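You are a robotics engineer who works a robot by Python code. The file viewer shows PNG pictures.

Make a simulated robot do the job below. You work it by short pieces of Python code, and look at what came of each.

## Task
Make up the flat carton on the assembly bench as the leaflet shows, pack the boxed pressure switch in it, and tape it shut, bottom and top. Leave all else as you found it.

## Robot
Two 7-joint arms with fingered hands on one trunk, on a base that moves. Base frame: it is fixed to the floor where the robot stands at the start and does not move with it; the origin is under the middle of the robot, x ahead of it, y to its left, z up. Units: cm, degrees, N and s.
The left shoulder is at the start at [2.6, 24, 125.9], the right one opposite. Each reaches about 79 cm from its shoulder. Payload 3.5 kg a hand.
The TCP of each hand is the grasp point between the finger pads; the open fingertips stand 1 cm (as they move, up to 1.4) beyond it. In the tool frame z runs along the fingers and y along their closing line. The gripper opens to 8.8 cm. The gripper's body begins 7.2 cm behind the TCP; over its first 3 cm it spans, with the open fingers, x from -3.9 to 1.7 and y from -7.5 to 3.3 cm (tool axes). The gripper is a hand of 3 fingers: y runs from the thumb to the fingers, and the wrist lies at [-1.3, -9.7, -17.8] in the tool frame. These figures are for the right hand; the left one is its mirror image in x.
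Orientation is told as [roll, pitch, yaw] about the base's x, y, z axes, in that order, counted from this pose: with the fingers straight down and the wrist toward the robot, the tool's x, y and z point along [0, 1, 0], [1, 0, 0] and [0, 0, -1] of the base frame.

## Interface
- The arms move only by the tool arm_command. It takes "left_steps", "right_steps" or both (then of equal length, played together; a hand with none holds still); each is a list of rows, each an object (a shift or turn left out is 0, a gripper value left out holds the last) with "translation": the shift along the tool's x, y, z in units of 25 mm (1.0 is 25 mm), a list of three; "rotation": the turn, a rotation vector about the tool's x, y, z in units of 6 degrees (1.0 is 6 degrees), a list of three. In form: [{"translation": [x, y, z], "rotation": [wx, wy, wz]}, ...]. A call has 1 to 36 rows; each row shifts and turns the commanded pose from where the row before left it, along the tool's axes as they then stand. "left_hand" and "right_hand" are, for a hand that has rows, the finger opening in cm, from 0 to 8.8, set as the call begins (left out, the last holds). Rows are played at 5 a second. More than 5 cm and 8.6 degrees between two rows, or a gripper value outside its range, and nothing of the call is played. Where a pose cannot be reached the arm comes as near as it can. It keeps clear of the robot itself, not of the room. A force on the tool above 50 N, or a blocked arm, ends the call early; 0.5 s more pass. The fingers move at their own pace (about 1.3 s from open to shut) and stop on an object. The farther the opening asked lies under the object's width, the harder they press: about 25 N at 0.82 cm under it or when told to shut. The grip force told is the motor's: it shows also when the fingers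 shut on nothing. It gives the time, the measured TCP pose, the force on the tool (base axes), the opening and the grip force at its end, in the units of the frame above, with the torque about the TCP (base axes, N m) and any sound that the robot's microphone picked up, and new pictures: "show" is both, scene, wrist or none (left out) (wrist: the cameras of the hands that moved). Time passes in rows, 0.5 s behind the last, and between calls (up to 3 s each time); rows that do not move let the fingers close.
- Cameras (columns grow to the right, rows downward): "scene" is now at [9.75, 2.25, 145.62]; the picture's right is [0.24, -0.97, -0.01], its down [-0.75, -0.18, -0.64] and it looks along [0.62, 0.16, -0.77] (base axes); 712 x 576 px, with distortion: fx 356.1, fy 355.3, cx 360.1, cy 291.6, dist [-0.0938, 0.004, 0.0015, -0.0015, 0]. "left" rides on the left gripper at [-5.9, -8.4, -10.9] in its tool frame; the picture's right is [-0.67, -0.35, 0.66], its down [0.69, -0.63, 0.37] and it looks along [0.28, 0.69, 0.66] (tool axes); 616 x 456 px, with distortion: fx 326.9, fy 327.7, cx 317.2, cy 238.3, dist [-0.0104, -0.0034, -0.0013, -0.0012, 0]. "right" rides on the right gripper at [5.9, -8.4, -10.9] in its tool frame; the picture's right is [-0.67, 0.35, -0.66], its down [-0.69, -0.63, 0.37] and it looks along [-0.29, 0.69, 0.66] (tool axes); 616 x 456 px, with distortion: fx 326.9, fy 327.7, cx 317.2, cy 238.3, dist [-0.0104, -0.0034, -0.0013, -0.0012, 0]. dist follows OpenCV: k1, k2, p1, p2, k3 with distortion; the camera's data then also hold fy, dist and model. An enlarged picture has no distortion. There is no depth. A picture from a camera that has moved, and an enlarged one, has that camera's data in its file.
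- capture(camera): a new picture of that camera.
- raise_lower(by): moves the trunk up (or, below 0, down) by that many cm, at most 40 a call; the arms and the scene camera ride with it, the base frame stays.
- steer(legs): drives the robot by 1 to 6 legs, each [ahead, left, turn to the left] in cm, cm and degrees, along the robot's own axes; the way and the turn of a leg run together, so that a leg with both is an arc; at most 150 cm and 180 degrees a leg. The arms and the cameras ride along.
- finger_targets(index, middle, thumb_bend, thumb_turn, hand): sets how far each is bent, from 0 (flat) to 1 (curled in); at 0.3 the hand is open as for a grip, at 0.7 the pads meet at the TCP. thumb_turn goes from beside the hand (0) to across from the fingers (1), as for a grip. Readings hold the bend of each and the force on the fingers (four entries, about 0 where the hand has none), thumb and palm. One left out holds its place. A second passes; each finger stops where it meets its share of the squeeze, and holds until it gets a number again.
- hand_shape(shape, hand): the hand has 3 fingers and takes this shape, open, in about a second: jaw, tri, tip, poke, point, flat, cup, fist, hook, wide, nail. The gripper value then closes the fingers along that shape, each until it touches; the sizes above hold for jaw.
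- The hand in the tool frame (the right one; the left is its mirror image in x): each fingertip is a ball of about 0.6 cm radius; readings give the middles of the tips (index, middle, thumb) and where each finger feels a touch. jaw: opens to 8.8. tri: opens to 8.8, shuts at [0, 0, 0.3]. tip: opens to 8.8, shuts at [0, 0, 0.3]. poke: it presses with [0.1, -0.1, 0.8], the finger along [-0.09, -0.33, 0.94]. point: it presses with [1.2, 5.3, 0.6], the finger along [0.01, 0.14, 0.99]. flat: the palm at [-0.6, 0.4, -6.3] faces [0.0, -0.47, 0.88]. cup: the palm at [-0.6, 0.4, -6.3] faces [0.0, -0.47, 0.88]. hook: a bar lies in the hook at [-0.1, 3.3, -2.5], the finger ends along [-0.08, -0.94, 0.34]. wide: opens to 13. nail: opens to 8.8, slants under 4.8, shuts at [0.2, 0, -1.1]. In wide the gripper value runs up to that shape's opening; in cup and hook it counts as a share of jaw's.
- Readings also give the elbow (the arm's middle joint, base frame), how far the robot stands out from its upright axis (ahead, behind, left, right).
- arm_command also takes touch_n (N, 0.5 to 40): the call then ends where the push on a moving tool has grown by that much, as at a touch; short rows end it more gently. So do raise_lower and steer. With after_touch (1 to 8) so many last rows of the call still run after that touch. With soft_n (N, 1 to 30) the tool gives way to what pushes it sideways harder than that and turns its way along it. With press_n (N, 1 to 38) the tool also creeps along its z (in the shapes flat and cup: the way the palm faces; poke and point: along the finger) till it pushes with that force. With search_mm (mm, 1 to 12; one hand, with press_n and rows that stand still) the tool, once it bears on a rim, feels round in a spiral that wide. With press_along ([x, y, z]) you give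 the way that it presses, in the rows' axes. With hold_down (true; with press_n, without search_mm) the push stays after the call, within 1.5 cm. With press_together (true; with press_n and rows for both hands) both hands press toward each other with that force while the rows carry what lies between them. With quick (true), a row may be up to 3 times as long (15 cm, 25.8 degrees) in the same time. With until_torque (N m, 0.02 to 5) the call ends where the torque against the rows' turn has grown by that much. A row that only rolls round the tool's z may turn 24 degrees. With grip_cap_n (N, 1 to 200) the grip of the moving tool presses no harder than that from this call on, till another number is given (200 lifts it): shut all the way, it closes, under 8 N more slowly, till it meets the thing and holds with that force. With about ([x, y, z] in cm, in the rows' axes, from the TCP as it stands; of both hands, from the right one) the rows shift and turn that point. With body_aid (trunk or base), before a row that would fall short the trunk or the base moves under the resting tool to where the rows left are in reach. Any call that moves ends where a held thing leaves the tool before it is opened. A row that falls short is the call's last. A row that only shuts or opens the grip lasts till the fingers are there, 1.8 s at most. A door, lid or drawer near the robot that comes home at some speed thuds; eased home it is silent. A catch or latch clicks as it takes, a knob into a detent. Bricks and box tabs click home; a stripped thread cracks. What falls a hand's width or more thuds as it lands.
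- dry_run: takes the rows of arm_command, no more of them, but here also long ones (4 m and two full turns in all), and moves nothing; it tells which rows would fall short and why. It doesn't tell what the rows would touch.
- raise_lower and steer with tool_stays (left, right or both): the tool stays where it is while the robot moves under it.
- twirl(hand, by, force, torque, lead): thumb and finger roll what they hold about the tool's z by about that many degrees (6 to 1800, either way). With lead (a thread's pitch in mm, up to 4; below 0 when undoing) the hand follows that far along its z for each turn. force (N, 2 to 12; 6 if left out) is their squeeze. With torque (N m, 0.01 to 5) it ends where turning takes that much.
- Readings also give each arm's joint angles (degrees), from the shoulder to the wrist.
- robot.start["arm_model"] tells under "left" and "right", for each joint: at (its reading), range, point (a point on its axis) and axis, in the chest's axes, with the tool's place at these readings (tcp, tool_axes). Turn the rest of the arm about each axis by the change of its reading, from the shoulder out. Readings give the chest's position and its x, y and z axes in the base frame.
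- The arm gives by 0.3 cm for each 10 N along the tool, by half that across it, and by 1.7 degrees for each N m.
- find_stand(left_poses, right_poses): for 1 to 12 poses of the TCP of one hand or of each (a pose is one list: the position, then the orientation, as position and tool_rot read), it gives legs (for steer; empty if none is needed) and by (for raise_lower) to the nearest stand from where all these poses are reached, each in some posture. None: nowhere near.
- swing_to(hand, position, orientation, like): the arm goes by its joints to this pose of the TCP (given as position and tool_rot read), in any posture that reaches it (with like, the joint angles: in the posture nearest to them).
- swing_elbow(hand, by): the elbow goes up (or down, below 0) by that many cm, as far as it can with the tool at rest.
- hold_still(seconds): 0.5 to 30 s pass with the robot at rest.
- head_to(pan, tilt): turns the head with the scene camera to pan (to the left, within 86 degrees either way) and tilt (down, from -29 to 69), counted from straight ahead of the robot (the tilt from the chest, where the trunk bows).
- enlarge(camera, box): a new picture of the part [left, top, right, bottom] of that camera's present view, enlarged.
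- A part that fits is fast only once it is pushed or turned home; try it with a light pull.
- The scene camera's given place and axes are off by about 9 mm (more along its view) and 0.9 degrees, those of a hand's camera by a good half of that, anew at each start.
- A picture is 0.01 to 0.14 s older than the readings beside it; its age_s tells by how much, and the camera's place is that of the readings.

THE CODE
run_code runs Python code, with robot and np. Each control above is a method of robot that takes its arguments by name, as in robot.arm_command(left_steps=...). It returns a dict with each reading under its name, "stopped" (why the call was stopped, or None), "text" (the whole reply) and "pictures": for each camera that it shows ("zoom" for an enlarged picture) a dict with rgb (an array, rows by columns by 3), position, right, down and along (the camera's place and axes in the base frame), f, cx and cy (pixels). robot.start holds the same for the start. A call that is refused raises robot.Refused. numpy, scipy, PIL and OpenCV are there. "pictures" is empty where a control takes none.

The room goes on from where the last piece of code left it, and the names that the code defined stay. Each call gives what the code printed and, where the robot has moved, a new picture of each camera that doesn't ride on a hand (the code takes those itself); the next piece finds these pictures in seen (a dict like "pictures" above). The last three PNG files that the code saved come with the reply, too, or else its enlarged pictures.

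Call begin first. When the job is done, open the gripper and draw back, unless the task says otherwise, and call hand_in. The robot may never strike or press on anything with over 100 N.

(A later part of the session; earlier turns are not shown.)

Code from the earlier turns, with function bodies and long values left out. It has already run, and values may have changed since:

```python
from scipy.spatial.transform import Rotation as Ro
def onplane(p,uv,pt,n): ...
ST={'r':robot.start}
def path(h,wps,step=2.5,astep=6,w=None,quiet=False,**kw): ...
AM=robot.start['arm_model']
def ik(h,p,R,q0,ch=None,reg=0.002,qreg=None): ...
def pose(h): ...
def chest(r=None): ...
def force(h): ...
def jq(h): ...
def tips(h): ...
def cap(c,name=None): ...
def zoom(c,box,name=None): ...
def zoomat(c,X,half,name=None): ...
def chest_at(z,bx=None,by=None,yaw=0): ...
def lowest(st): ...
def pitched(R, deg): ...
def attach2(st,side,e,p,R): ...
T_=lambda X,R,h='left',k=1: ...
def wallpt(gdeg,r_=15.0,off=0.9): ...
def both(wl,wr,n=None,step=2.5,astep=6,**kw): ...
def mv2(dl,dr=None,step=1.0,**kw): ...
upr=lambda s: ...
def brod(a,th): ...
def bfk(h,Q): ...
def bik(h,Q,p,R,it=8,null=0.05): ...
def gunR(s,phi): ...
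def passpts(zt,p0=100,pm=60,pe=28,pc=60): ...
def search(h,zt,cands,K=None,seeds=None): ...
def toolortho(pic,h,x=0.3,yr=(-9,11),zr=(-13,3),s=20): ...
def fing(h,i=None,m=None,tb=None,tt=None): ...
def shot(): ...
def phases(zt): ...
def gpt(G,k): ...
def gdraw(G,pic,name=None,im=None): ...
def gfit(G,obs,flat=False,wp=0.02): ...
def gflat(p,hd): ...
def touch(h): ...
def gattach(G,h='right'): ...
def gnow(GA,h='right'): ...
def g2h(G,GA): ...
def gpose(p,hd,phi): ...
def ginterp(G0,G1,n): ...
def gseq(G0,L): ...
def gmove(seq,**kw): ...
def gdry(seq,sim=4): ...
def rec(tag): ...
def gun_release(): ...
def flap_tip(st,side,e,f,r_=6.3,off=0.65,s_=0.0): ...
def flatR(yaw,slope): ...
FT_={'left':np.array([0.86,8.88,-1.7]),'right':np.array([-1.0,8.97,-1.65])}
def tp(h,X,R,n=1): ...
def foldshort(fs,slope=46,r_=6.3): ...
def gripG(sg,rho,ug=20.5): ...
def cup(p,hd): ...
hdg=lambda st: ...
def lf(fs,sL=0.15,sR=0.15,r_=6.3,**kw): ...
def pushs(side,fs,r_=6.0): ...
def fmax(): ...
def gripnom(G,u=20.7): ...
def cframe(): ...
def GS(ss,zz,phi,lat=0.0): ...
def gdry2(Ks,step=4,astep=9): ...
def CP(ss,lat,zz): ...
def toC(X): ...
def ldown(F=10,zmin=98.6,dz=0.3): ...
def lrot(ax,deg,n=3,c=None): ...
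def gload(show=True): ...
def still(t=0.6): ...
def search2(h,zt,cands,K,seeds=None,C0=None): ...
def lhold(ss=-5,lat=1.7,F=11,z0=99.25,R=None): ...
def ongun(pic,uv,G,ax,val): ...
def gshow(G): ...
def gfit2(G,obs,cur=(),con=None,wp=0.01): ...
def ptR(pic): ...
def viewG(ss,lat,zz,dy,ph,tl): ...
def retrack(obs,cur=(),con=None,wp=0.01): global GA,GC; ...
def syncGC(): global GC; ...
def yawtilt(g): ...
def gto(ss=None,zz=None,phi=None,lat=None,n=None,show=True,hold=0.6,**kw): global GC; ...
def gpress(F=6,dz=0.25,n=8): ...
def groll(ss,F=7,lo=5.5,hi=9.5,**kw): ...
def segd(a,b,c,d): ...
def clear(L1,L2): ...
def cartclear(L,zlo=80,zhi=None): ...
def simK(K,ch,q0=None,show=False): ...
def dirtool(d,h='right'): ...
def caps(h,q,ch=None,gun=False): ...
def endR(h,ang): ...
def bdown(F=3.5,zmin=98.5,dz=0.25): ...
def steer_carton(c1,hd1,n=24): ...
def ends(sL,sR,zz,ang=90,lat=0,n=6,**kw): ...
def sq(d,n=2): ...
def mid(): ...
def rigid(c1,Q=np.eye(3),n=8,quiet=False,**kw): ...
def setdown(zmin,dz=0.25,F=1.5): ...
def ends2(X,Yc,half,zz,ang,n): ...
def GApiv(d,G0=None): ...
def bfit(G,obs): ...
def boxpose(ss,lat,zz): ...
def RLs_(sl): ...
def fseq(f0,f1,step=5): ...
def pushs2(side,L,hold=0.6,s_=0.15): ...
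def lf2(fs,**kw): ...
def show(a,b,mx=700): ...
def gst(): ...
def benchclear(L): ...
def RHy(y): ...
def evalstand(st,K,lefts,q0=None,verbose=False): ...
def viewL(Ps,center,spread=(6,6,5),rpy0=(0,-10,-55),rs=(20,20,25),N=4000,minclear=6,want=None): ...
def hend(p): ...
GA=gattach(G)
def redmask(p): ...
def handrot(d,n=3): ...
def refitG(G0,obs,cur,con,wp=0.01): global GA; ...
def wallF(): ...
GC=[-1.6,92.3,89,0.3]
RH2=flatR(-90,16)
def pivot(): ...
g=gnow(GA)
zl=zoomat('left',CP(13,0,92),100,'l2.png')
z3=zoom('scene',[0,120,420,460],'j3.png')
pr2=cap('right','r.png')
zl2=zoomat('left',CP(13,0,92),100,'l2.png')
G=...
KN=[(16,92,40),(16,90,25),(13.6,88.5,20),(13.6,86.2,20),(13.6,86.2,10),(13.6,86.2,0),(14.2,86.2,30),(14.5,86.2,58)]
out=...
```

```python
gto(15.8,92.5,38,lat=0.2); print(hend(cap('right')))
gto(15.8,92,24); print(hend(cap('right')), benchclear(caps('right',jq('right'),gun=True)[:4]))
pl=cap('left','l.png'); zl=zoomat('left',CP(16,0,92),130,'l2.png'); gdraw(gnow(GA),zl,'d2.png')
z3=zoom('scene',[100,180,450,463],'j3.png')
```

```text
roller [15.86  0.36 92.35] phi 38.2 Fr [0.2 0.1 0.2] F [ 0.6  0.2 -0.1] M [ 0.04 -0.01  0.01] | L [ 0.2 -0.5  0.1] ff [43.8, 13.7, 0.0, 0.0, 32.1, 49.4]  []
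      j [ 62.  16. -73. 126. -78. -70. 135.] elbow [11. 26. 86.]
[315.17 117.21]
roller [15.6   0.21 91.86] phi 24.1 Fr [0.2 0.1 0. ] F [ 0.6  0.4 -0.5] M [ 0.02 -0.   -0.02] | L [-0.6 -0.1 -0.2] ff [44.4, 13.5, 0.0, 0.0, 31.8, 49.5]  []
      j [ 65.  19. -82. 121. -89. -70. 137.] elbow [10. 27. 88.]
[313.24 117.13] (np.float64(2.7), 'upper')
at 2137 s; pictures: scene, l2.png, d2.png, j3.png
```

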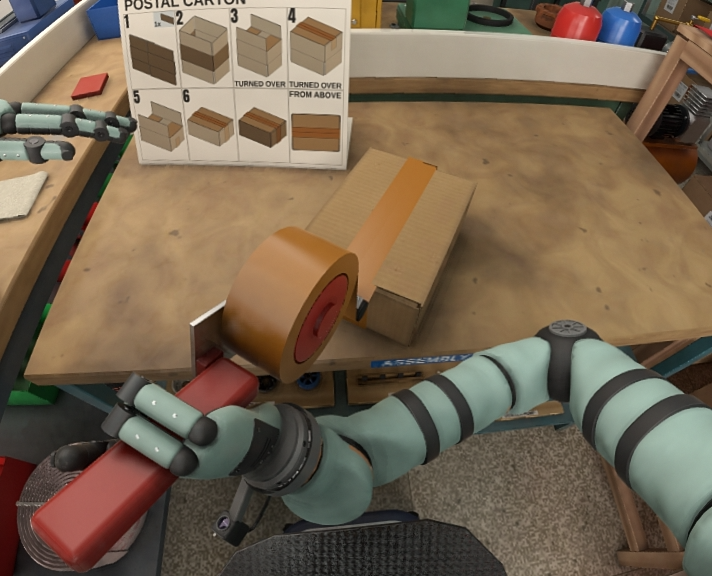

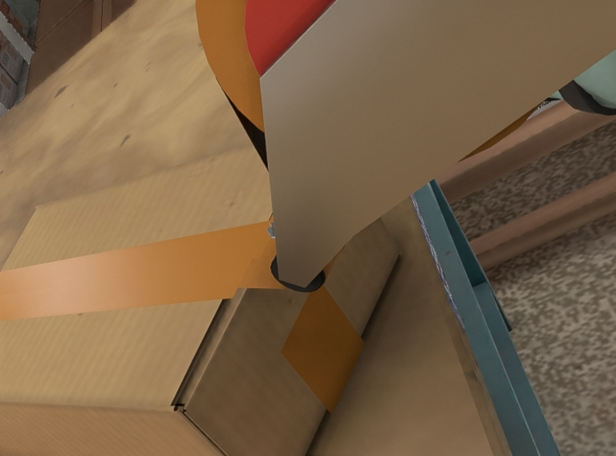

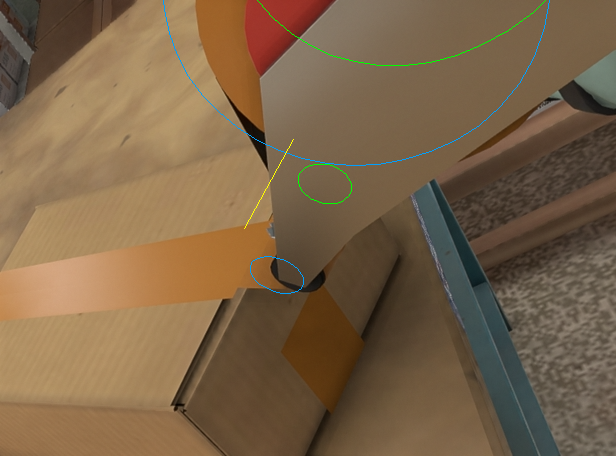

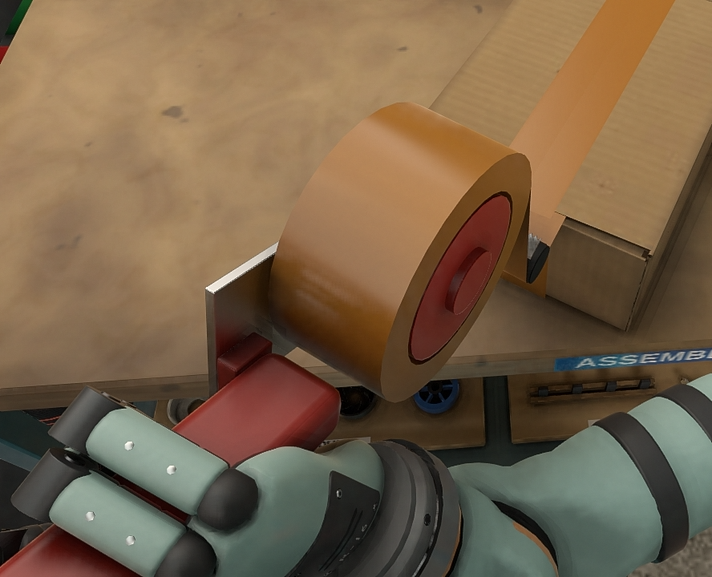

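```python
G=gfit2(gnow(GA),[(zl,(298,274),'rollerb'),(zl,(261,78),'pk'),(z3,(473,282),'hub'),(z3,(538,262),'roller'),(z3,(205,290),'plateo')],wp=0.005); GA=gattach(G); syncGC(); print(GC,pivot())
gdraw(G,zl,'d.png'); gdraw(G,z3,'d2.png')
KN=[(16,90,20),(13.6,88.5,12),(13.6,86.2,12),(13.6,86.2,5),(14.2,86.2,30),(14.5,86.2,58)]
m,cc,out=simK(KN,chest(),show=True)
print([benchclear(caps('right',q,gun=True)[:4]) for q in out])
w=tp('left',CP(0,-3.5,91),RH2); ql,e=ik('left',w[0],w[1],jq('left')); print(ql.round(0),e,[clear(caps('right',q,gun=True),caps('left',ql)) for q in [jq('right')]+out])
r=gdry2(KN,4,9)
```

```text
res [-0.07 -0.05 -0.19  0.01 -0.04 -0.13 -0.03  0.21  0.03  0.19] d [-0.7  -0.05 -0.2   1.28  0.03 -0.44]
roller [16.31  0.52 91.45] phi 24.8 axis yaw -1.3 tilt -2.9
[np.float64(16.311661322657127), np.float64(91.44780577308309), np.float64(24.776316345343123), np.float64(0.5218340489499311)] [  7.1 -21.1  32.4]
(16, 90, 20) [ 60.  20. -81. 117. -99. -63. 140.] (np.float64(6.5), 'fore') 0.0
(13.6, 88.5, 12) [  58.   23.  -82.  112. -111.  -62.  149.] (np.float64(5.4), 'fore') 0.0
(13.6, 86.2, 12) [  54.   22.  -81.  108. -118.  -63.  154.] (np.float64(6.1), 'fore') 0.0
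(13.6, 86.2, 5) [  54.   22.  -82.  105. -125.  -62.  155.] (np.float64(5.7), 'fore') 0.0
(14.2, 86.2, 30) [  45.   17.  -69.  115. -113.  -56.  155.] (np.float64(8.2), 'fore') 0.0
(14.5, 86.2, 58) [ 37.   8. -53. 122. -90. -48. 146.] (np.float64(8.6), 'fore') 0.0
[(np.float64(2.6), 'upper'), (np.float64(2.9), 'upper'), (np.float64(3.7), 'upper'), (np.float64(3.8), 'upper'), (np.float64(6.8), 'upper'), (np.float64(9.6), 'fore')]
[ 71.  37. -37.  81. 121. -86. -21.] 0.001045363802044324 [(np.float64(4.7), 'fist', 'upper'), (np.float64(3.8), 'fist', 'upper'), (np.float64(5.8), 'fist', 'upper'), (np.float64(6.7), 'fist', 'upper'), (np.float64(7.8), 'fist', 'upper'), (np.float64(6.8), 'fist', 'upper'), (np.float64(7.2), 'roll', 'palm')]
[1, 3, 4, 5, 8, 12] every row is in reach
right fingertips at the last pose, as now bent (base frame): [[45.3, 38.1, 105.5], [46.1, 37.7, 104.7], [44.1, 39.3, 109.7]]
at 2137 s; pictures: scene, d.png, d2.png
```

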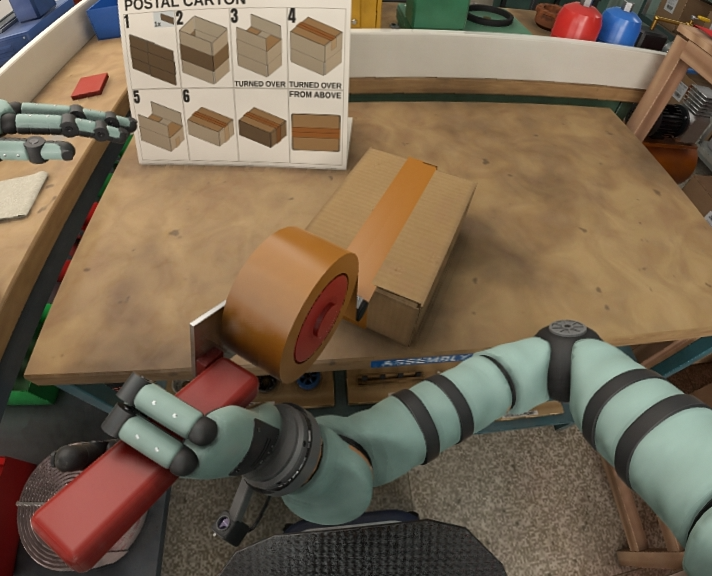

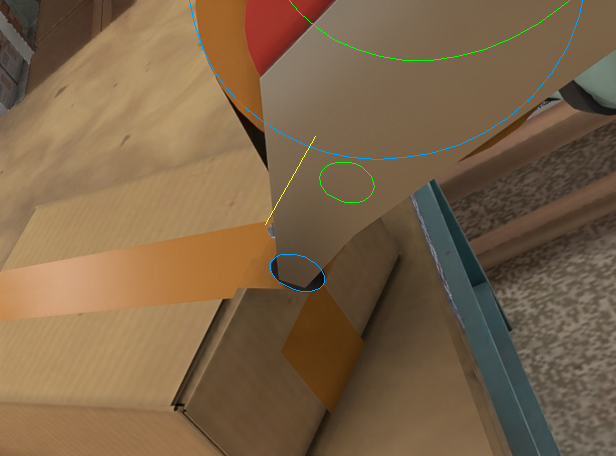

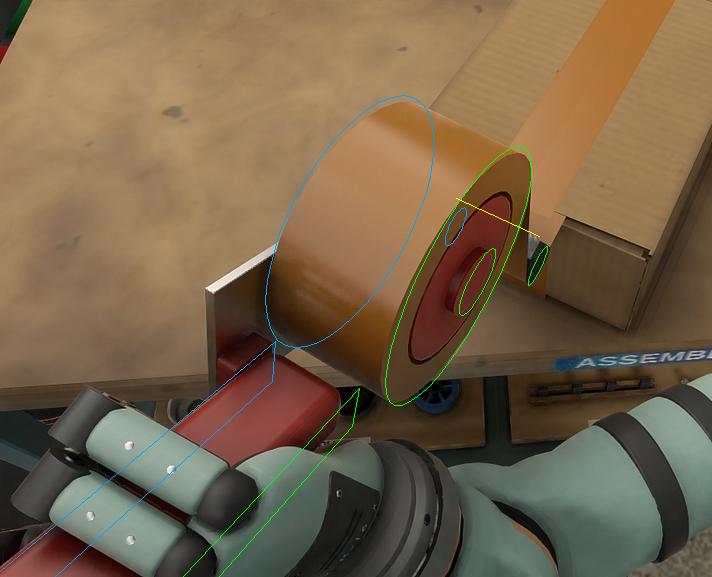

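```python
g=gnow(GA); gmove(gseq(g,[(GS(16.0,89.0,11,0.2),8)]),quiet=True); still(0.6); syncGC(); gload(); print(jq('right').round(0),hend(cap('right')), benchclear(caps('right',jq('right'),gun=True)[:4]))
pl=cap('left','l.png'); zl=zoomat('left',CP(16,0,90),130,'l2.png'); gdraw(gnow(GA),zl,'d2.png')
z3=zoom('scene',[170,220,450,446],'j3.png'); gdraw(gnow(GA),z3,'d.png')
w1=(tp('left',CP(0,-8,98),RH2)[0]+[0,4,0],RH2); w2=tp('left',CP(0,-3.5,92.0),RH2)[:2]
p,R=pose('left'); q=jq('left')
for a in np.linspace(0.2,1,5):
    Ri=Ro.from_rotvec(Ro.from_matrix(w1[1]@R.T).as_rotvec()*a).as_matrix()@R; q,e=ik('left',p+(w1[0]-p)*a,Ri,q); print(q.round(0),round(e,2),clear(caps('right',jq('right'),gun=True),caps('left',q)),(p+(w1[0]-p)*a+Ri@FT_['left']).round(0))
```

```text
roller [16.1   0.12 89.08] phi 10.8 Fr [-1.   0.4 -0.4] F [-1.   0.4 -0.5] M [ 0.08 -0.01  0.  ] | L [-0.2 -0.7 -0.1] ff [45.4, 13.9, 0.0, 0.0, 31.5, 48.9]  []
[ 68.  21. -92. 114. -98. -70. 139.] [314.25 118.61] (np.float64(3.2), 'upper')
[ 62.  79. -18. 110. 141. -87.   4.] 0.0 (np.float64(6.9), 'handle', 'upper') [ 67.  35. 106.]
[ 67.  70. -23. 104. 138. -89.  -0.] 0.0 (np.float64(6.8), 'handle', 'upper') [ 69.  32. 104.]
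[ 70.  62. -27.  96. 136. -92.  -6.] 0.0 (np.float64(6.8), 'handle', 'upper') [ 71.  30. 102.]
[ 73.  54. -30.  87. 136. -95. -13.] 0.0 (np.float64(6.6), 'handle', 'upper') [ 73.  27. 100.]
[ 77.  46. -32.  75. 136. -99. -20.] 0.0 (np.float64(6.0), 'fist', 'upper') [75. 25. 98.]
at 2140 s; pictures: scene, d2.png, j3.png, d.png
```

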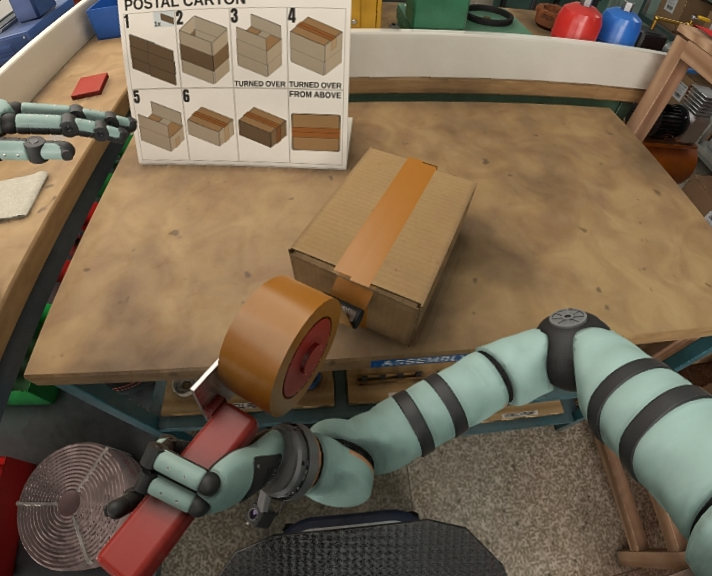

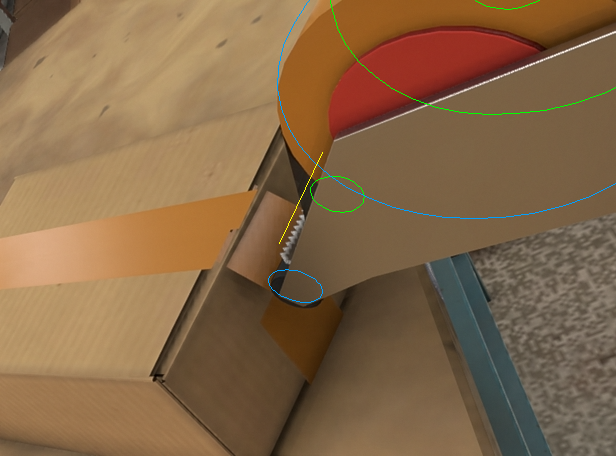

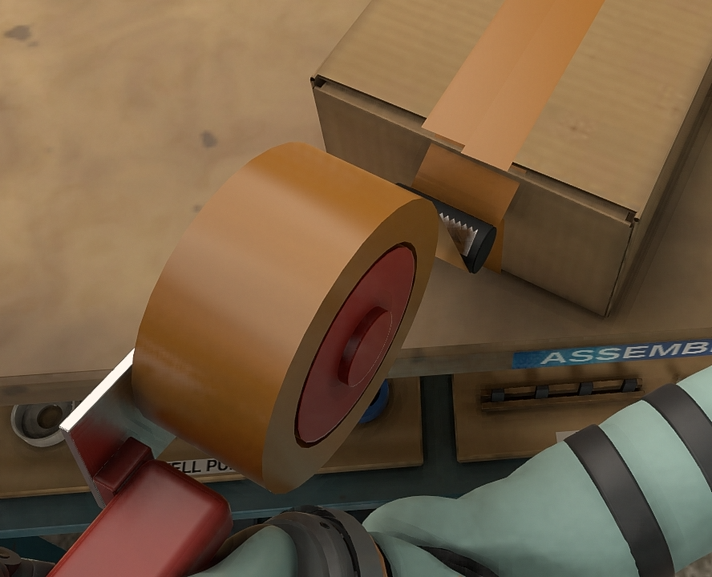

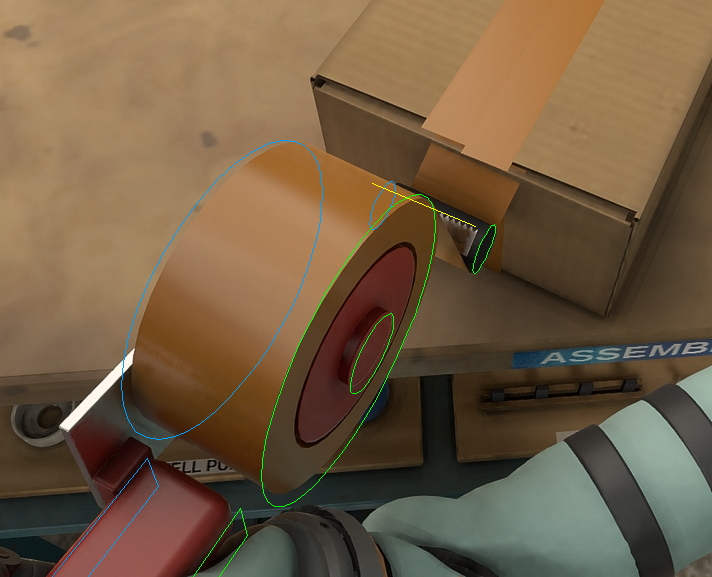

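```python
path('left',[w1,w2],step=2)
print(toC(tips('left')).round(2).tolist(),force('left'))
ldown(15,zmin=90.2,dz=0.3)
print(clear(caps('right',jq('right'),gun=True),caps('left',jq('left')))); gload()
z1=zoomat('scene',CP(10,0,89),100,'j1.png')
```

```text
t=2143.4 stopped=None
 left: p=[72.01 25.03 88.48] rpy=[  0.  -11.9 -89.9] F=[-0.6  0.2 -0.4] M=[ 0.03 -0.02  0.01] w=8.07 g=0.0 ff=[0.0, 0.0, 0.0, 0.0, 0.0, 0.1] j=[ 72  38 -36  82 122 -87 -18] elb=[52. 56. 96.]
  > stops so far: 3, the hardest at 52 N
[[2.03, -3.41, 92.11], [-0.09, -3.47, 91.91], [5.75, -5.28, 93.38]] [-0.57  0.22 -0.4 ]
[-0.14 -3.5  91.59] [-1.16  0.34  1.  ] [0.0, 0.0, 0.0, 0.0, 0.1, 0.0]
[-0.07 -3.57 91.33] [0.12 0.08 0.2 ] [0.0, 0.0, 0.0, 0.0, 0.0, 0.1]
[-0.06 -3.52 90.97] [ 1.27 -0.26 -0.8 ] [0.1, 0.3, 0.0, 0.0, 0.0, 0.1]
[-0.2  -3.46 90.73] [-0.06  0.22  2.1 ] [0.0, 1.4, 0.1, 0.1, 0.0, 0.0]
[-0.09 -3.59 90.87] [-0.41  1.    4.5 ] [0.5, 3.1, 0.0, 0.1, 0.0, 0.0]
[-0.19 -3.62 90.71] [ 0.98 -0.71  7.5 ] [1.6, 6.0, 0.0, 0.0, 0.1, 0.0]
[-0.03 -3.59 90.83] [ 1.52 -1.53 11.1 ] [3.4, 8.5, 0.1, 0.0, 0.1, 0.0]
[-0.02 -3.76 90.85] [ 1.96 -0.91 16.8 ] [4.7, 11.4, 0.0, 0.0, 0.0, 0.1]
(np.float64(4.2), 'fist', 'upper')
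roller [16.19  0.18 89.3 ] phi 10.7 Fr [ 0.7 -0.1  0.4] F [0.4 0.4 1.3] M [ 0.03 -0.01 -0.01] | L [-2.1 -0.2 16.8] ff [46.1, 13.9, 0.1, 0.0, 31.1, 48.6]  []
at 2154 s; pictures: scene, j1.png
```

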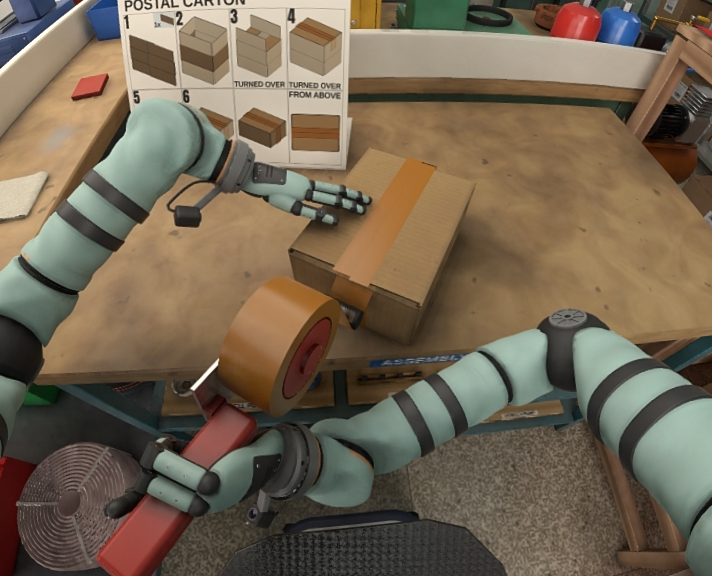

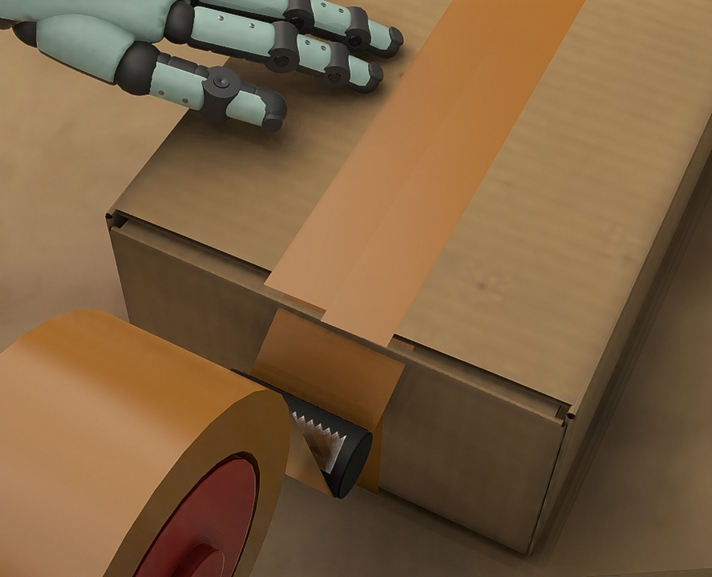

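```python
gto(15.0,88.6,3,lat=0.2); print(cartclear(caps('right',jq('right'),gun=True)),benchclear(caps('right',jq('right'),gun=True)[:4]))
z1=zoomat('scene',CP(14,0,88),70,'j1.png'); gdraw(gnow(GA),z1,'j1.png')
for k in range(7):
    f=gto(GC[0]-0.45)
    if f[0]>5.5: break
z2=zoomat('scene',CP(14,0,88),70,'j2.png')
```

```text
roller [14.95  0.14 88.67] phi 3.0 Fr [ 0.4 -0.1  0. ] F [0.2 0.2 1.3] M [ 0.03 -0.06  0.02] | L [-2.3  0.7 17.6] ff [45.9, 13.7, 0.1, 0.1, 30.9, 48.5]  []
      j [  70.   22.  -96.  110. -102.  -71.  140.] elbow [ 8. 27. 89.]
(np.float64(4.3), 'fore') (np.float64(4.0), 'upper')
roller [14.47  0.26 88.6 ] phi 3.0 Fr [ 1.  -0.1  0.1] F [ 1.1 -0.  -0.1] M [ 0.04 -0.06 -0.01] | L [-2.7  1.  16.4] ff [46.0, 13.6, 0.0, 0.0, 30.9, 48.4]  []
      j [  70.   23.  -96.  110. -102.  -72.  141.] elbow [ 8. 27. 90.]
roller [14.21  0.24 88.48] phi 3.0 Fr [-0.5  0.2 -0.2] F [-0.5  0.2 -0.4] M [ 0.03 -0.03 -0.01] | L [-2.8  0.9 17.2] ff [46.1, 13.7, 0.1, 0.0, 30.9, 48.4]  []
      j [  70.   24.  -96.  110. -103.  -72.  142.] elbow [ 8. 27. 90.]
  > ['heard: rip']
roller [13.97  0.31 88.31] phi 3.4 Fr [ 3.9 -0.2  0. ] F [3.8 0.1 0.8] M [ 0.05 -0.27 -0.17] | L [-2.6  0.7 17. ] ff [50.0, 14.1, 0.0, 0.0, 30.6, 49.2]  []
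      j [  70.   24.  -95.  109. -102.  -72.  143.] elbow [ 8. 27. 90.]
  > ['heard: snap, rip']
roller [13.68  0.29 88.31] phi 3.6 Fr [ 5.4 -0.3  0. ] F [ 5.3 -0.2  0.8] M [ 0.12 -0.38 -0.22] | L [-2.5  0.8 16.5] ff [59.5, 13.6, 0.0, 0.0, 40.2, 53.1]  []
      j [  70.   24.  -95.  109. -102.  -73.  143.] elbow [ 8. 27. 90.]
roller [13.16  0.37 88.18] phi 4.0 Fr [ 9.3 -0.7  0. ] F [ 8.6 -1.1  2.1] M [ 0.07 -0.65 -0.38] | L [-2.9 -0.2 15.2] ff [68.2, 13.5, 0.1, 0.1, 46.5, 53.7]  []
      j [  70.   25.  -95.  109. -102.  -73.  144.] elbow [ 8. 28. 90.]
at 2164 s; pictures: scene, j1.png, j2.png
```

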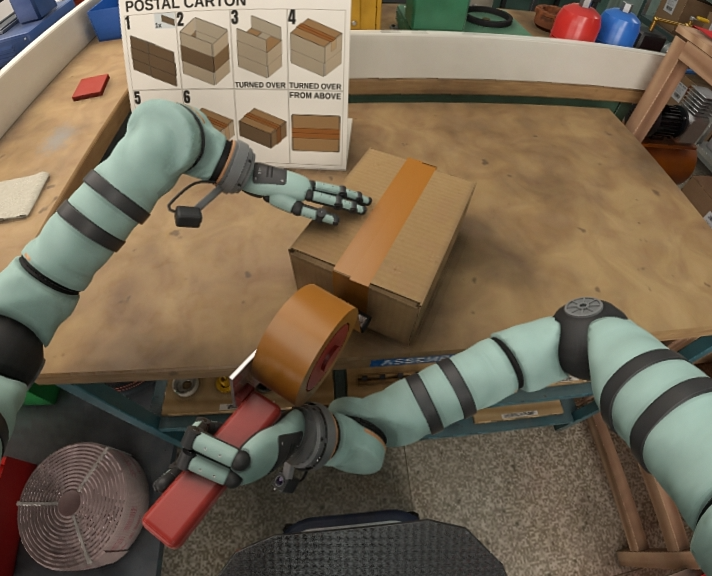

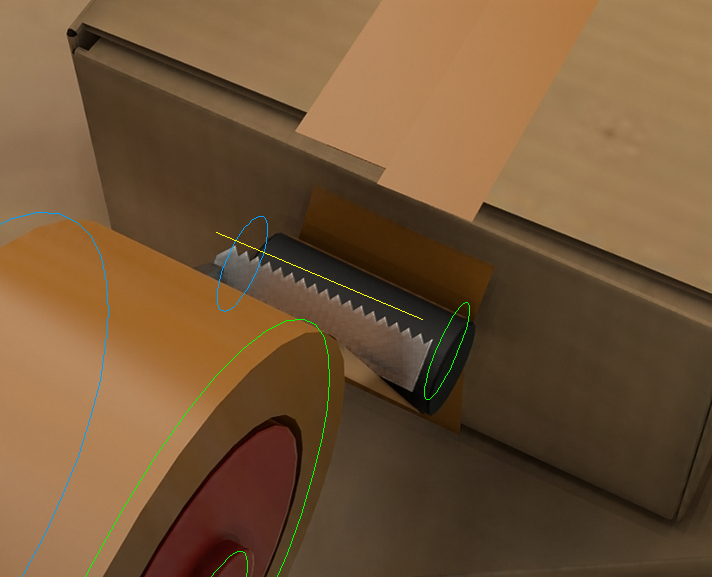

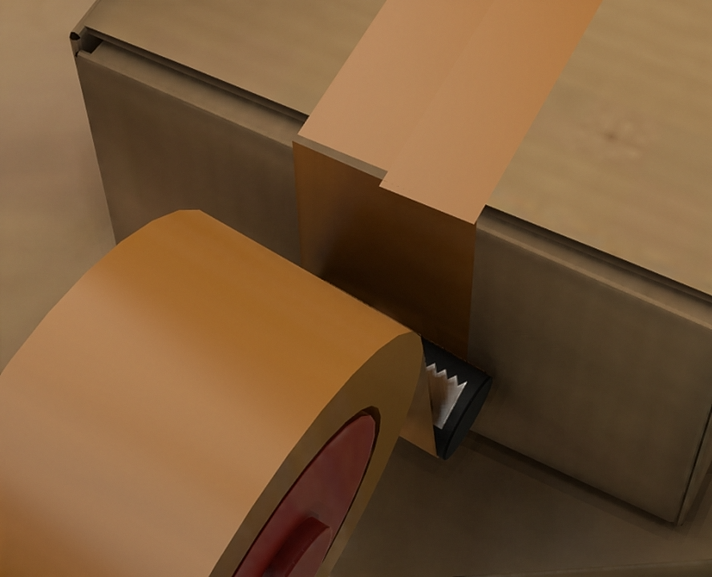

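```python
c_,s_,b_,hd_=cframe()
def onwall(pic,uv,ss): return toC(onplane(pic,uv,CP(ss,0,85),s_)).round(2)
print('roller end',onwall(z2,(467,415),13.7),'before',onwall(z1,(449,365),14.95))
print('tape corners',onwall(z2,(293,141),12.4),onwall(z2,(476,222),12.4),onwall(z2,(468,358),12.4),'wall corners',onwall(z2,(79,56),12.4),onwall(z2,(679,524),12.4), 'bottom tail',onwall(z1,(460,431),12.4))
gst(); print(pivot())
z3=zoom('scene',[130,260,450,560],'j3.png'); pr2=cap('right','r.png'); pl=cap('left','l.png')
```

```text
roller end [13.7   2.93 83.74] before [14.95  2.92 88.08]
tape corners [12.4  -2.46 90.51] [12.4   2.27 90.25] [12.4   2.33 84.16] wall corners [12.4  -8.3  90.42] [12.4   8.7  80.29] bottom tail [12.4   2.3  80.01]
['right_touch: [[1.15, 2.14, -6.32], [-0.71, -1.18, -4.12], [2.32, -0.51, -3.49]]'] [0.91, 0.94, 0.93, 0.71] [[0.48, -1.01, -3.55], [-0.74, -1.32, -3.92], [3.61, 1.67, -1.87]]
   ff [68.3, 13.6, 0.0, 0.0, 46.4, 53.6] [322. 131.] F [-6.9  3.9 -3.2] M [ 0.78  0.8  -0.34]
[  7.1 -21.1  32.4]
at 2165 s; pictures: scene, j3.png, r.png, l.png
```

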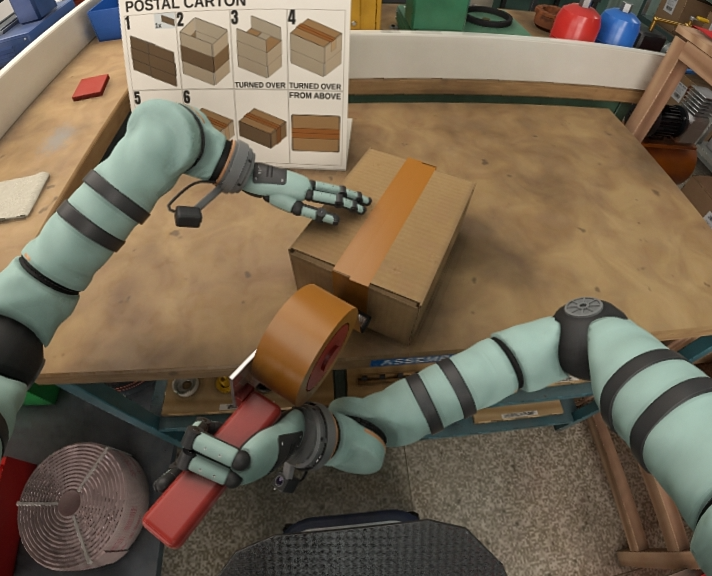

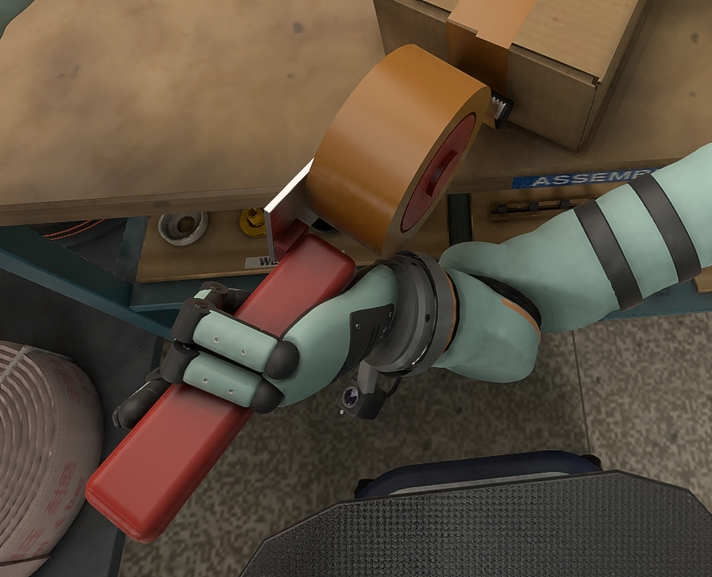

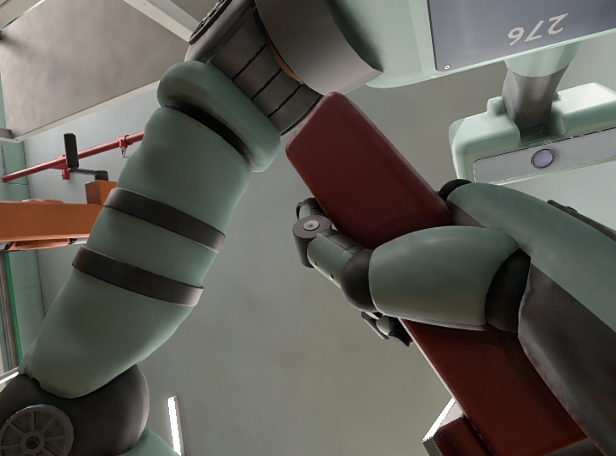

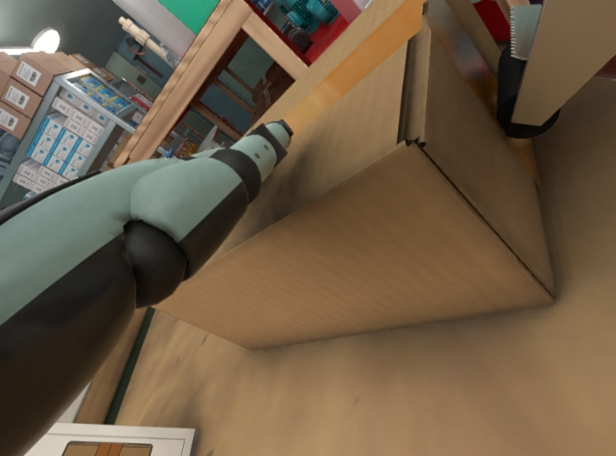

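```python
gto(GC[0]+0.6); gto(GC[0]+0.7)
z3=zoom('scene',[170,250,420,452],'j3.png'); pl=cap('left','l.png'); gdraw(gnow(GA),z3,'d.png'); gst()
```

```text
roller [13.37  0.27 88.47] phi 3.4 Fr [ 2.5 -0.  -0.6] F [ 2.5  0.4 -0.2] M [ 0.02 -0.31 -0.11] | L [-3.5  0.9 17.1] ff [63.5, 13.1, 0.0, 0.0, 45.0, 52.3]  []
      j [  70.   24.  -95.  109. -103.  -73.  144.] elbow [ 8. 27. 90.]
roller [14.16  0.18 88.67] phi 2.9 Fr [0.4 0.  0. ] F [0.2 0.5 1.5] M [ 0.07 -0.07  0.  ] | L [-2.3  0.5 16.1] ff [58.0, 13.4, 0.0, 0.1, 43.3, 50.5]  []
      j [  70.   24.  -95.  110. -103.  -72.  142.] elbow [ 8. 27. 90.]
['right_touch: [[1.18, 2.09, -6.39], [-0.66, -1.2, -4.07], [2.19, -0.49, -3.49]]'] [0.91, 0.93, 0.93, 0.72] [[0.48, -1.01, -3.55], [-0.81, -1.31, -3.78], [3.46, 1.56, -1.74]]
   ff [57.9, 13.4, 0.0, 0.1, 43.3, 50.4] [320. 129.] F [ 0.2 -0.  -4.8] M [0.43 0.26 0.  ]
at 2168 s; pictures: scene, j3.png, l.png, d.png
```

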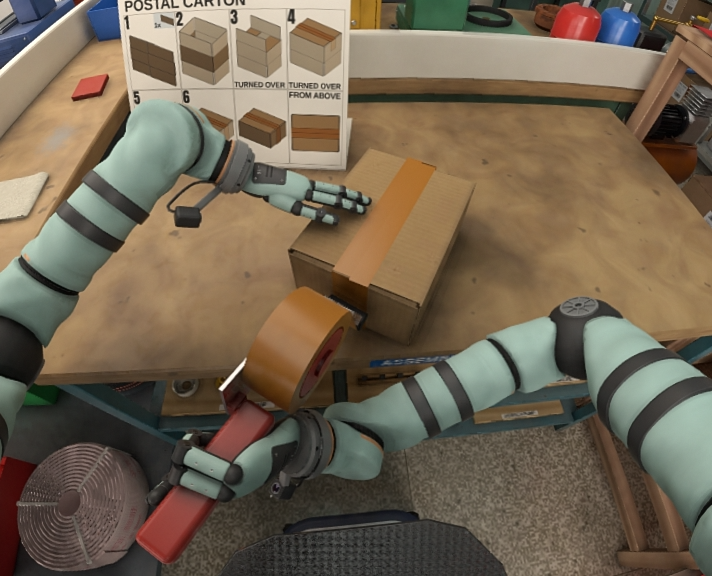

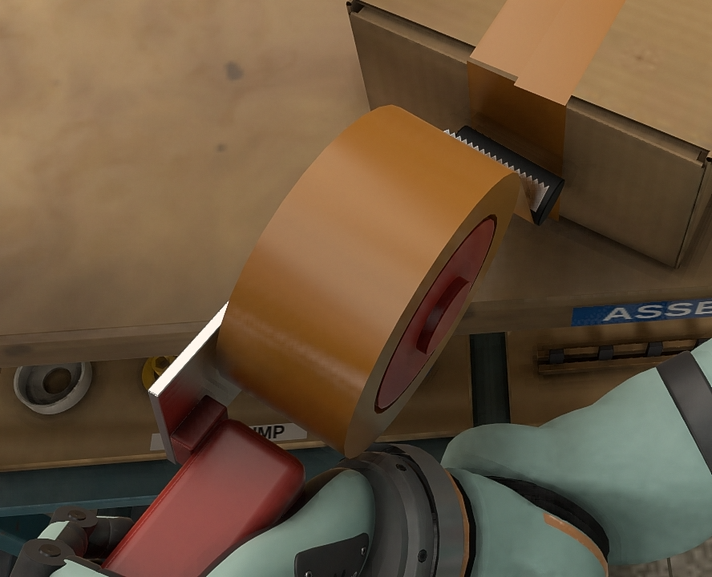

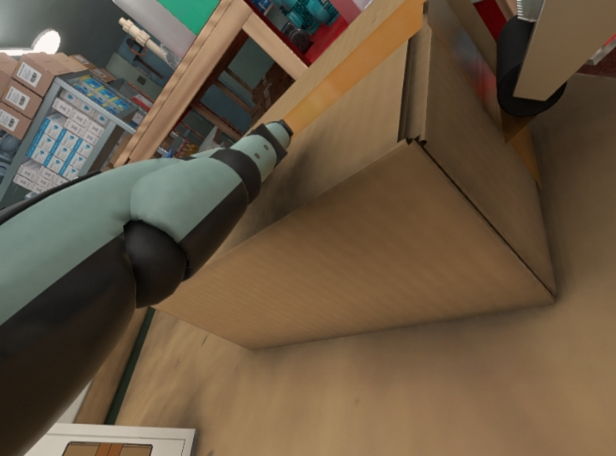

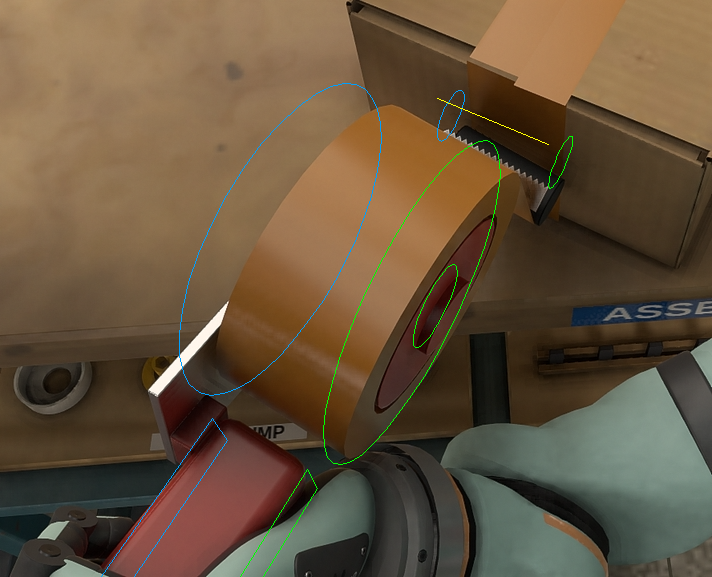

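```python
G=gfit2(gnow(GA),[(z3,(551,203),'roller'),(z3,(448,318),'hub'),(z3,(149,391),'plateo'),(pl,(535,93),'rollerb')],wp=0.005); GA=gattach(G); syncGC(); print(GC,pivot())
gdraw(G,z3,'d.png'); gdraw(G,pl,'d2.png')
KN=[(GC[0],GC[1],ph) for ph in (20,35,50,60,70)]
m,cc,out=simK(KN,chest(),show=True)
print([clear(caps('right',q,gun=True),caps('left',jq('left'))) for q in out]); print([benchclear(caps('right',q,gun=True)[:4]) for q in out])
```

```text
res [-0.04  0.1  -0.11 -0.11  0.1   0.06 -0.07 -0.04] d [ 0.8   0.33 -0.58  8.35  3.59 -2.17]
roller [14.37 -0.03 85.41] phi 10.3 axis yaw -2.4 tilt -5.3
[np.float64(14.366858837558249), np.float64(85.41426290917387), np.float64(10.298867761747198), np.float64(-0.02679842693063361)] [ 11.9 -16.   38.8]
(np.float64(14.366858837558249), np.float64(85.41426290917387), 20) [  62.   26.  -85.  115. -105.  -61.  148.] (np.float64(5.3), 'fore') 0.0
(np.float64(14.366858837558249), np.float64(85.41426290917387), 35) [  54.   24.  -73.  120. -102.  -56.  152.] (np.float64(6.2), 'fore') 0.0
(np.float64(14.366858837558249), np.float64(85.41426290917387), 50) [ 46.  21. -61. 123. -95. -50. 153.] (np.float64(6.3), 'fore') 0.0
(np.float64(14.366858837558249), np.float64(85.41426290917387), 60) [ 42.  17. -53. 124. -88. -46. 152.] (np.float64(5.9), 'fore') 0.0
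(np.float64(14.366858837558249), np.float64(85.41426290917387), 70) [ 39.  12. -46. 125. -80. -42. 148.] (np.float64(5.2), 'fore') 0.0
[(np.float64(6.2), 'fist', 'upper'), (np.float64(7.9), 'fist', 'upper'), (np.float64(7.8), 'roll', 'palm'), (np.float64(6.8), 'roll', 'palm'), (np.float64(5.9), 'roll', 'palm')]
[(np.float64(3.1), 'upper'), (np.float64(3.8), 'upper'), (np.float64(5.8), 'upper'), (np.float64(7.7), 'fore'), (np.float64(8.1), 'fore')]
at 2168 s; pictures: d.png, d2.png
```

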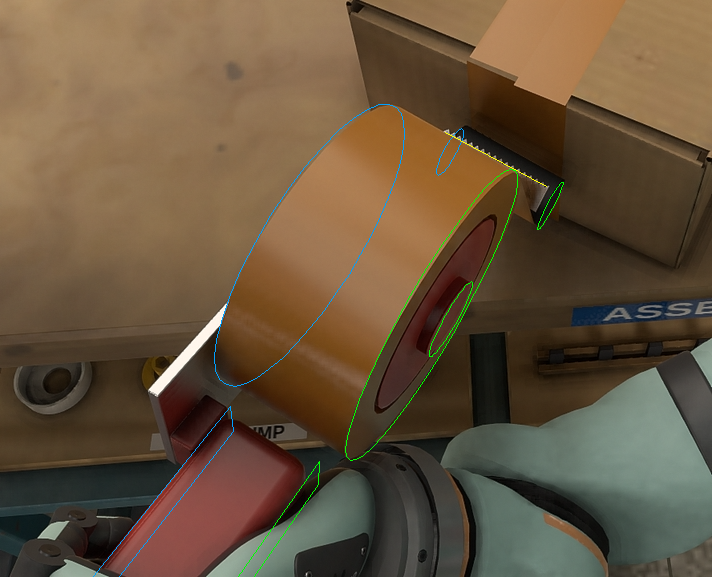

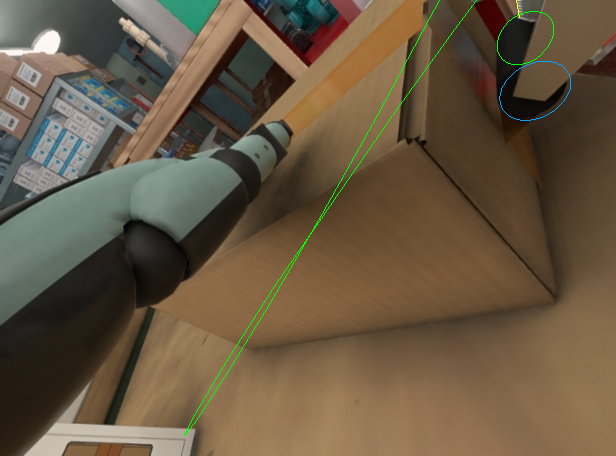

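```python
g=gnow(GA); gmove(gseq(g,[(GS(14.6,85.2,22,0.0),6)]),quiet=True); still(0.6); syncGC(); gload()
for ph in (33,43,50):
    f=gto(phi=ph)
    if f[0]>2.5: gto(GC[0]+0.4)
z2=zoomat('scene',CP(14,0,87),80,'j2.png'); gdraw(gnow(GA),z2,'d.png'); pl=cap('left','l.png')
```

```text
roller [14.5  -0.17 85.33] phi 22.0 Fr [-0.5  0.1 -0.2] F [-0.5  0.2 -0.2] M [0.01 0.02 0.  ] | L [-2.3  1.  16.9] ff [57.0, 13.4, 0.0, 0.1, 42.3, 50.0]  []
roller [14.36 -0.06 85.15] phi 33.0 Fr [-0.1  0.2 -0.1] F [-0.2 -0.2 -0.2] M [ 0.06 -0.    0.  ] | L [-1.8  0.2 17.3] ff [56.3, 13.7, 0.1, 0.0, 41.4, 49.4]  []
      j [ 66.  27. -84. 120. -89. -71. 150.] elbow [ 8. 29. 89.]
roller [14.39 -0.14 85.19] phi 42.9 Fr [-0.2 -0.  -0.4] F [ 0.2 -0.3 -0.8] M [-0.02  0.    0.02] | L [-2.   0.7 16.3] ff [55.7, 13.6, 0.0, 0.1, 41.0, 49.2]  []
      j [ 63.  27. -78. 122. -83. -71. 154.] elbow [ 8. 30. 88.]
roller [14.42 -0.15 85.09] phi 50.0 Fr [ 0.5 -0.2  0.9] F [ 0.4 -0.3  0.9] M [ 0.03 -0.    0.01] | L [-2.1  0.  17. ] ff [55.0, 13.7, 0.0, 0.0, 40.7, 49.1]  []
      j [ 61.  27. -74. 124. -78. -71. 155.] elbow [ 8. 31. 88.]
at 2176 s; pictures: scene, j2.png, d.png, l.png
```

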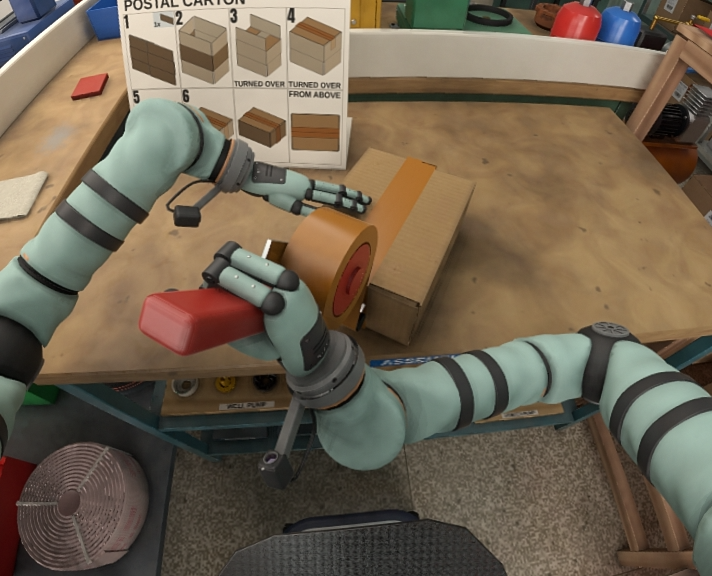

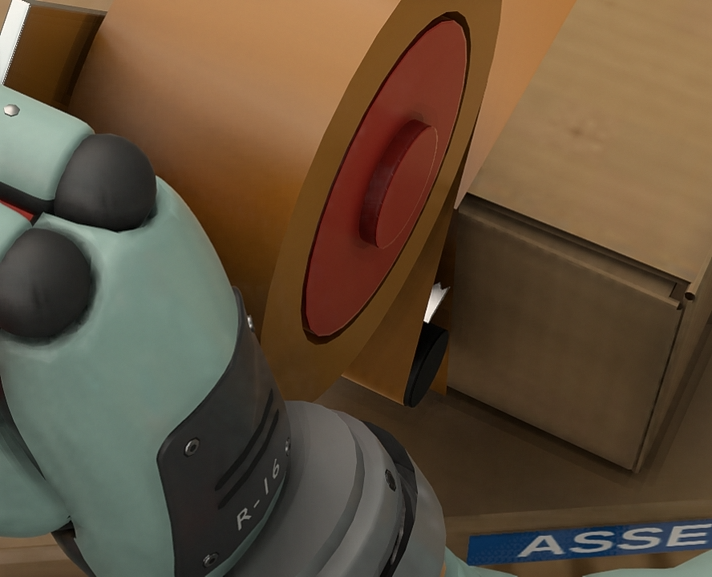

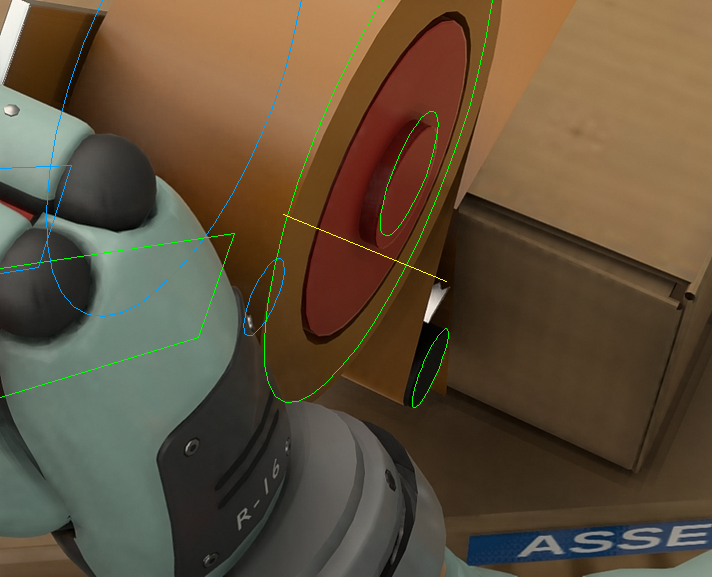

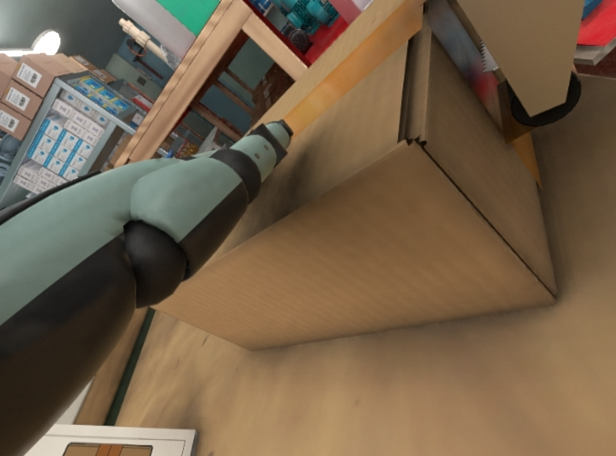

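```python
f=gto(phi=56)
for k in range(7):
    if f[0]>2.5 or 'heard' in ST['r']['text']: break
    n0=len(LOG) if 'LOG' in globals() else 0
    f=gto(GC[0]-0.35)
z2=zoomat('scene',CP(14,0,87),80,'j2.png'); pl=cap('left','l.png')
```

```text
roller [14.63 -0.01 85.07] phi 56.1 Fr [-0.1  0.1 -0.2] F [-0.5 -0.2 -0.1] M [ 0.03 -0.01  0.02] | L [-1.1  0.  16.5] ff [54.4, 13.7, 0.0, 0.0, 40.3, 48.7]  []
      j [ 60.  27. -70. 124. -73. -72. 156.] elbow [ 9. 31. 87.]
roller [14.24 -0.14 85.17] phi 56.1 Fr [ 0.4 -0.1  0.7] F [0.1 0.1 0.9] M [ 0.02 -0.04  0.02] | L [-0.6  1.4 17. ] ff [54.3, 13.7, 0.0, 0.0, 40.3, 48.7]  []
      j [ 60.  27. -70. 124. -73. -71. 156.] elbow [ 8. 31. 87.]
roller [13.8  -0.16 85.06] phi 56.2 Fr [ 0.9 -0.2  0.8] F [ 0.5 -0.   1. ] M [-0.01 -0.13 -0.01] | L [-2.   0.2 16.3] ff [56.1, 13.9, 0.0, 0.1, 41.0, 49.0]  []
      j [ 60.  28. -70. 124. -73. -71. 157.] elbow [ 9. 31. 87.]
roller [13.58 -0.18 85.02] phi 56.5 Fr [ 1.5 -0.1  1. ] F [1.8 0.7 1.1] M [ 0.02 -0.25 -0.01] | L [-2.2  1.7 18.4] ff [59.2, 13.8, 0.0, 0.0, 42.6, 49.2]  []
      j [ 60.  28. -69. 124. -73. -71. 158.] elbow [ 8. 31. 87.]
  > ['heard: snap']
roller [13.58 -0.25 84.95] phi 56.9 Fr [ 2.7 -0.3  1.2] F [ 3.2 -0.9  0.8] M [ 0.01 -0.46 -0.1 ] | L [-1.2  1.7 15.7] ff [62.8, 13.6, 0.1, 0.1, 45.0, 49.8]  []
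      j [ 60.  28. -69. 124. -73. -71. 158.] elbow [ 8. 32. 87.]
at 2183 s; pictures: scene, j2.png, l.png
```

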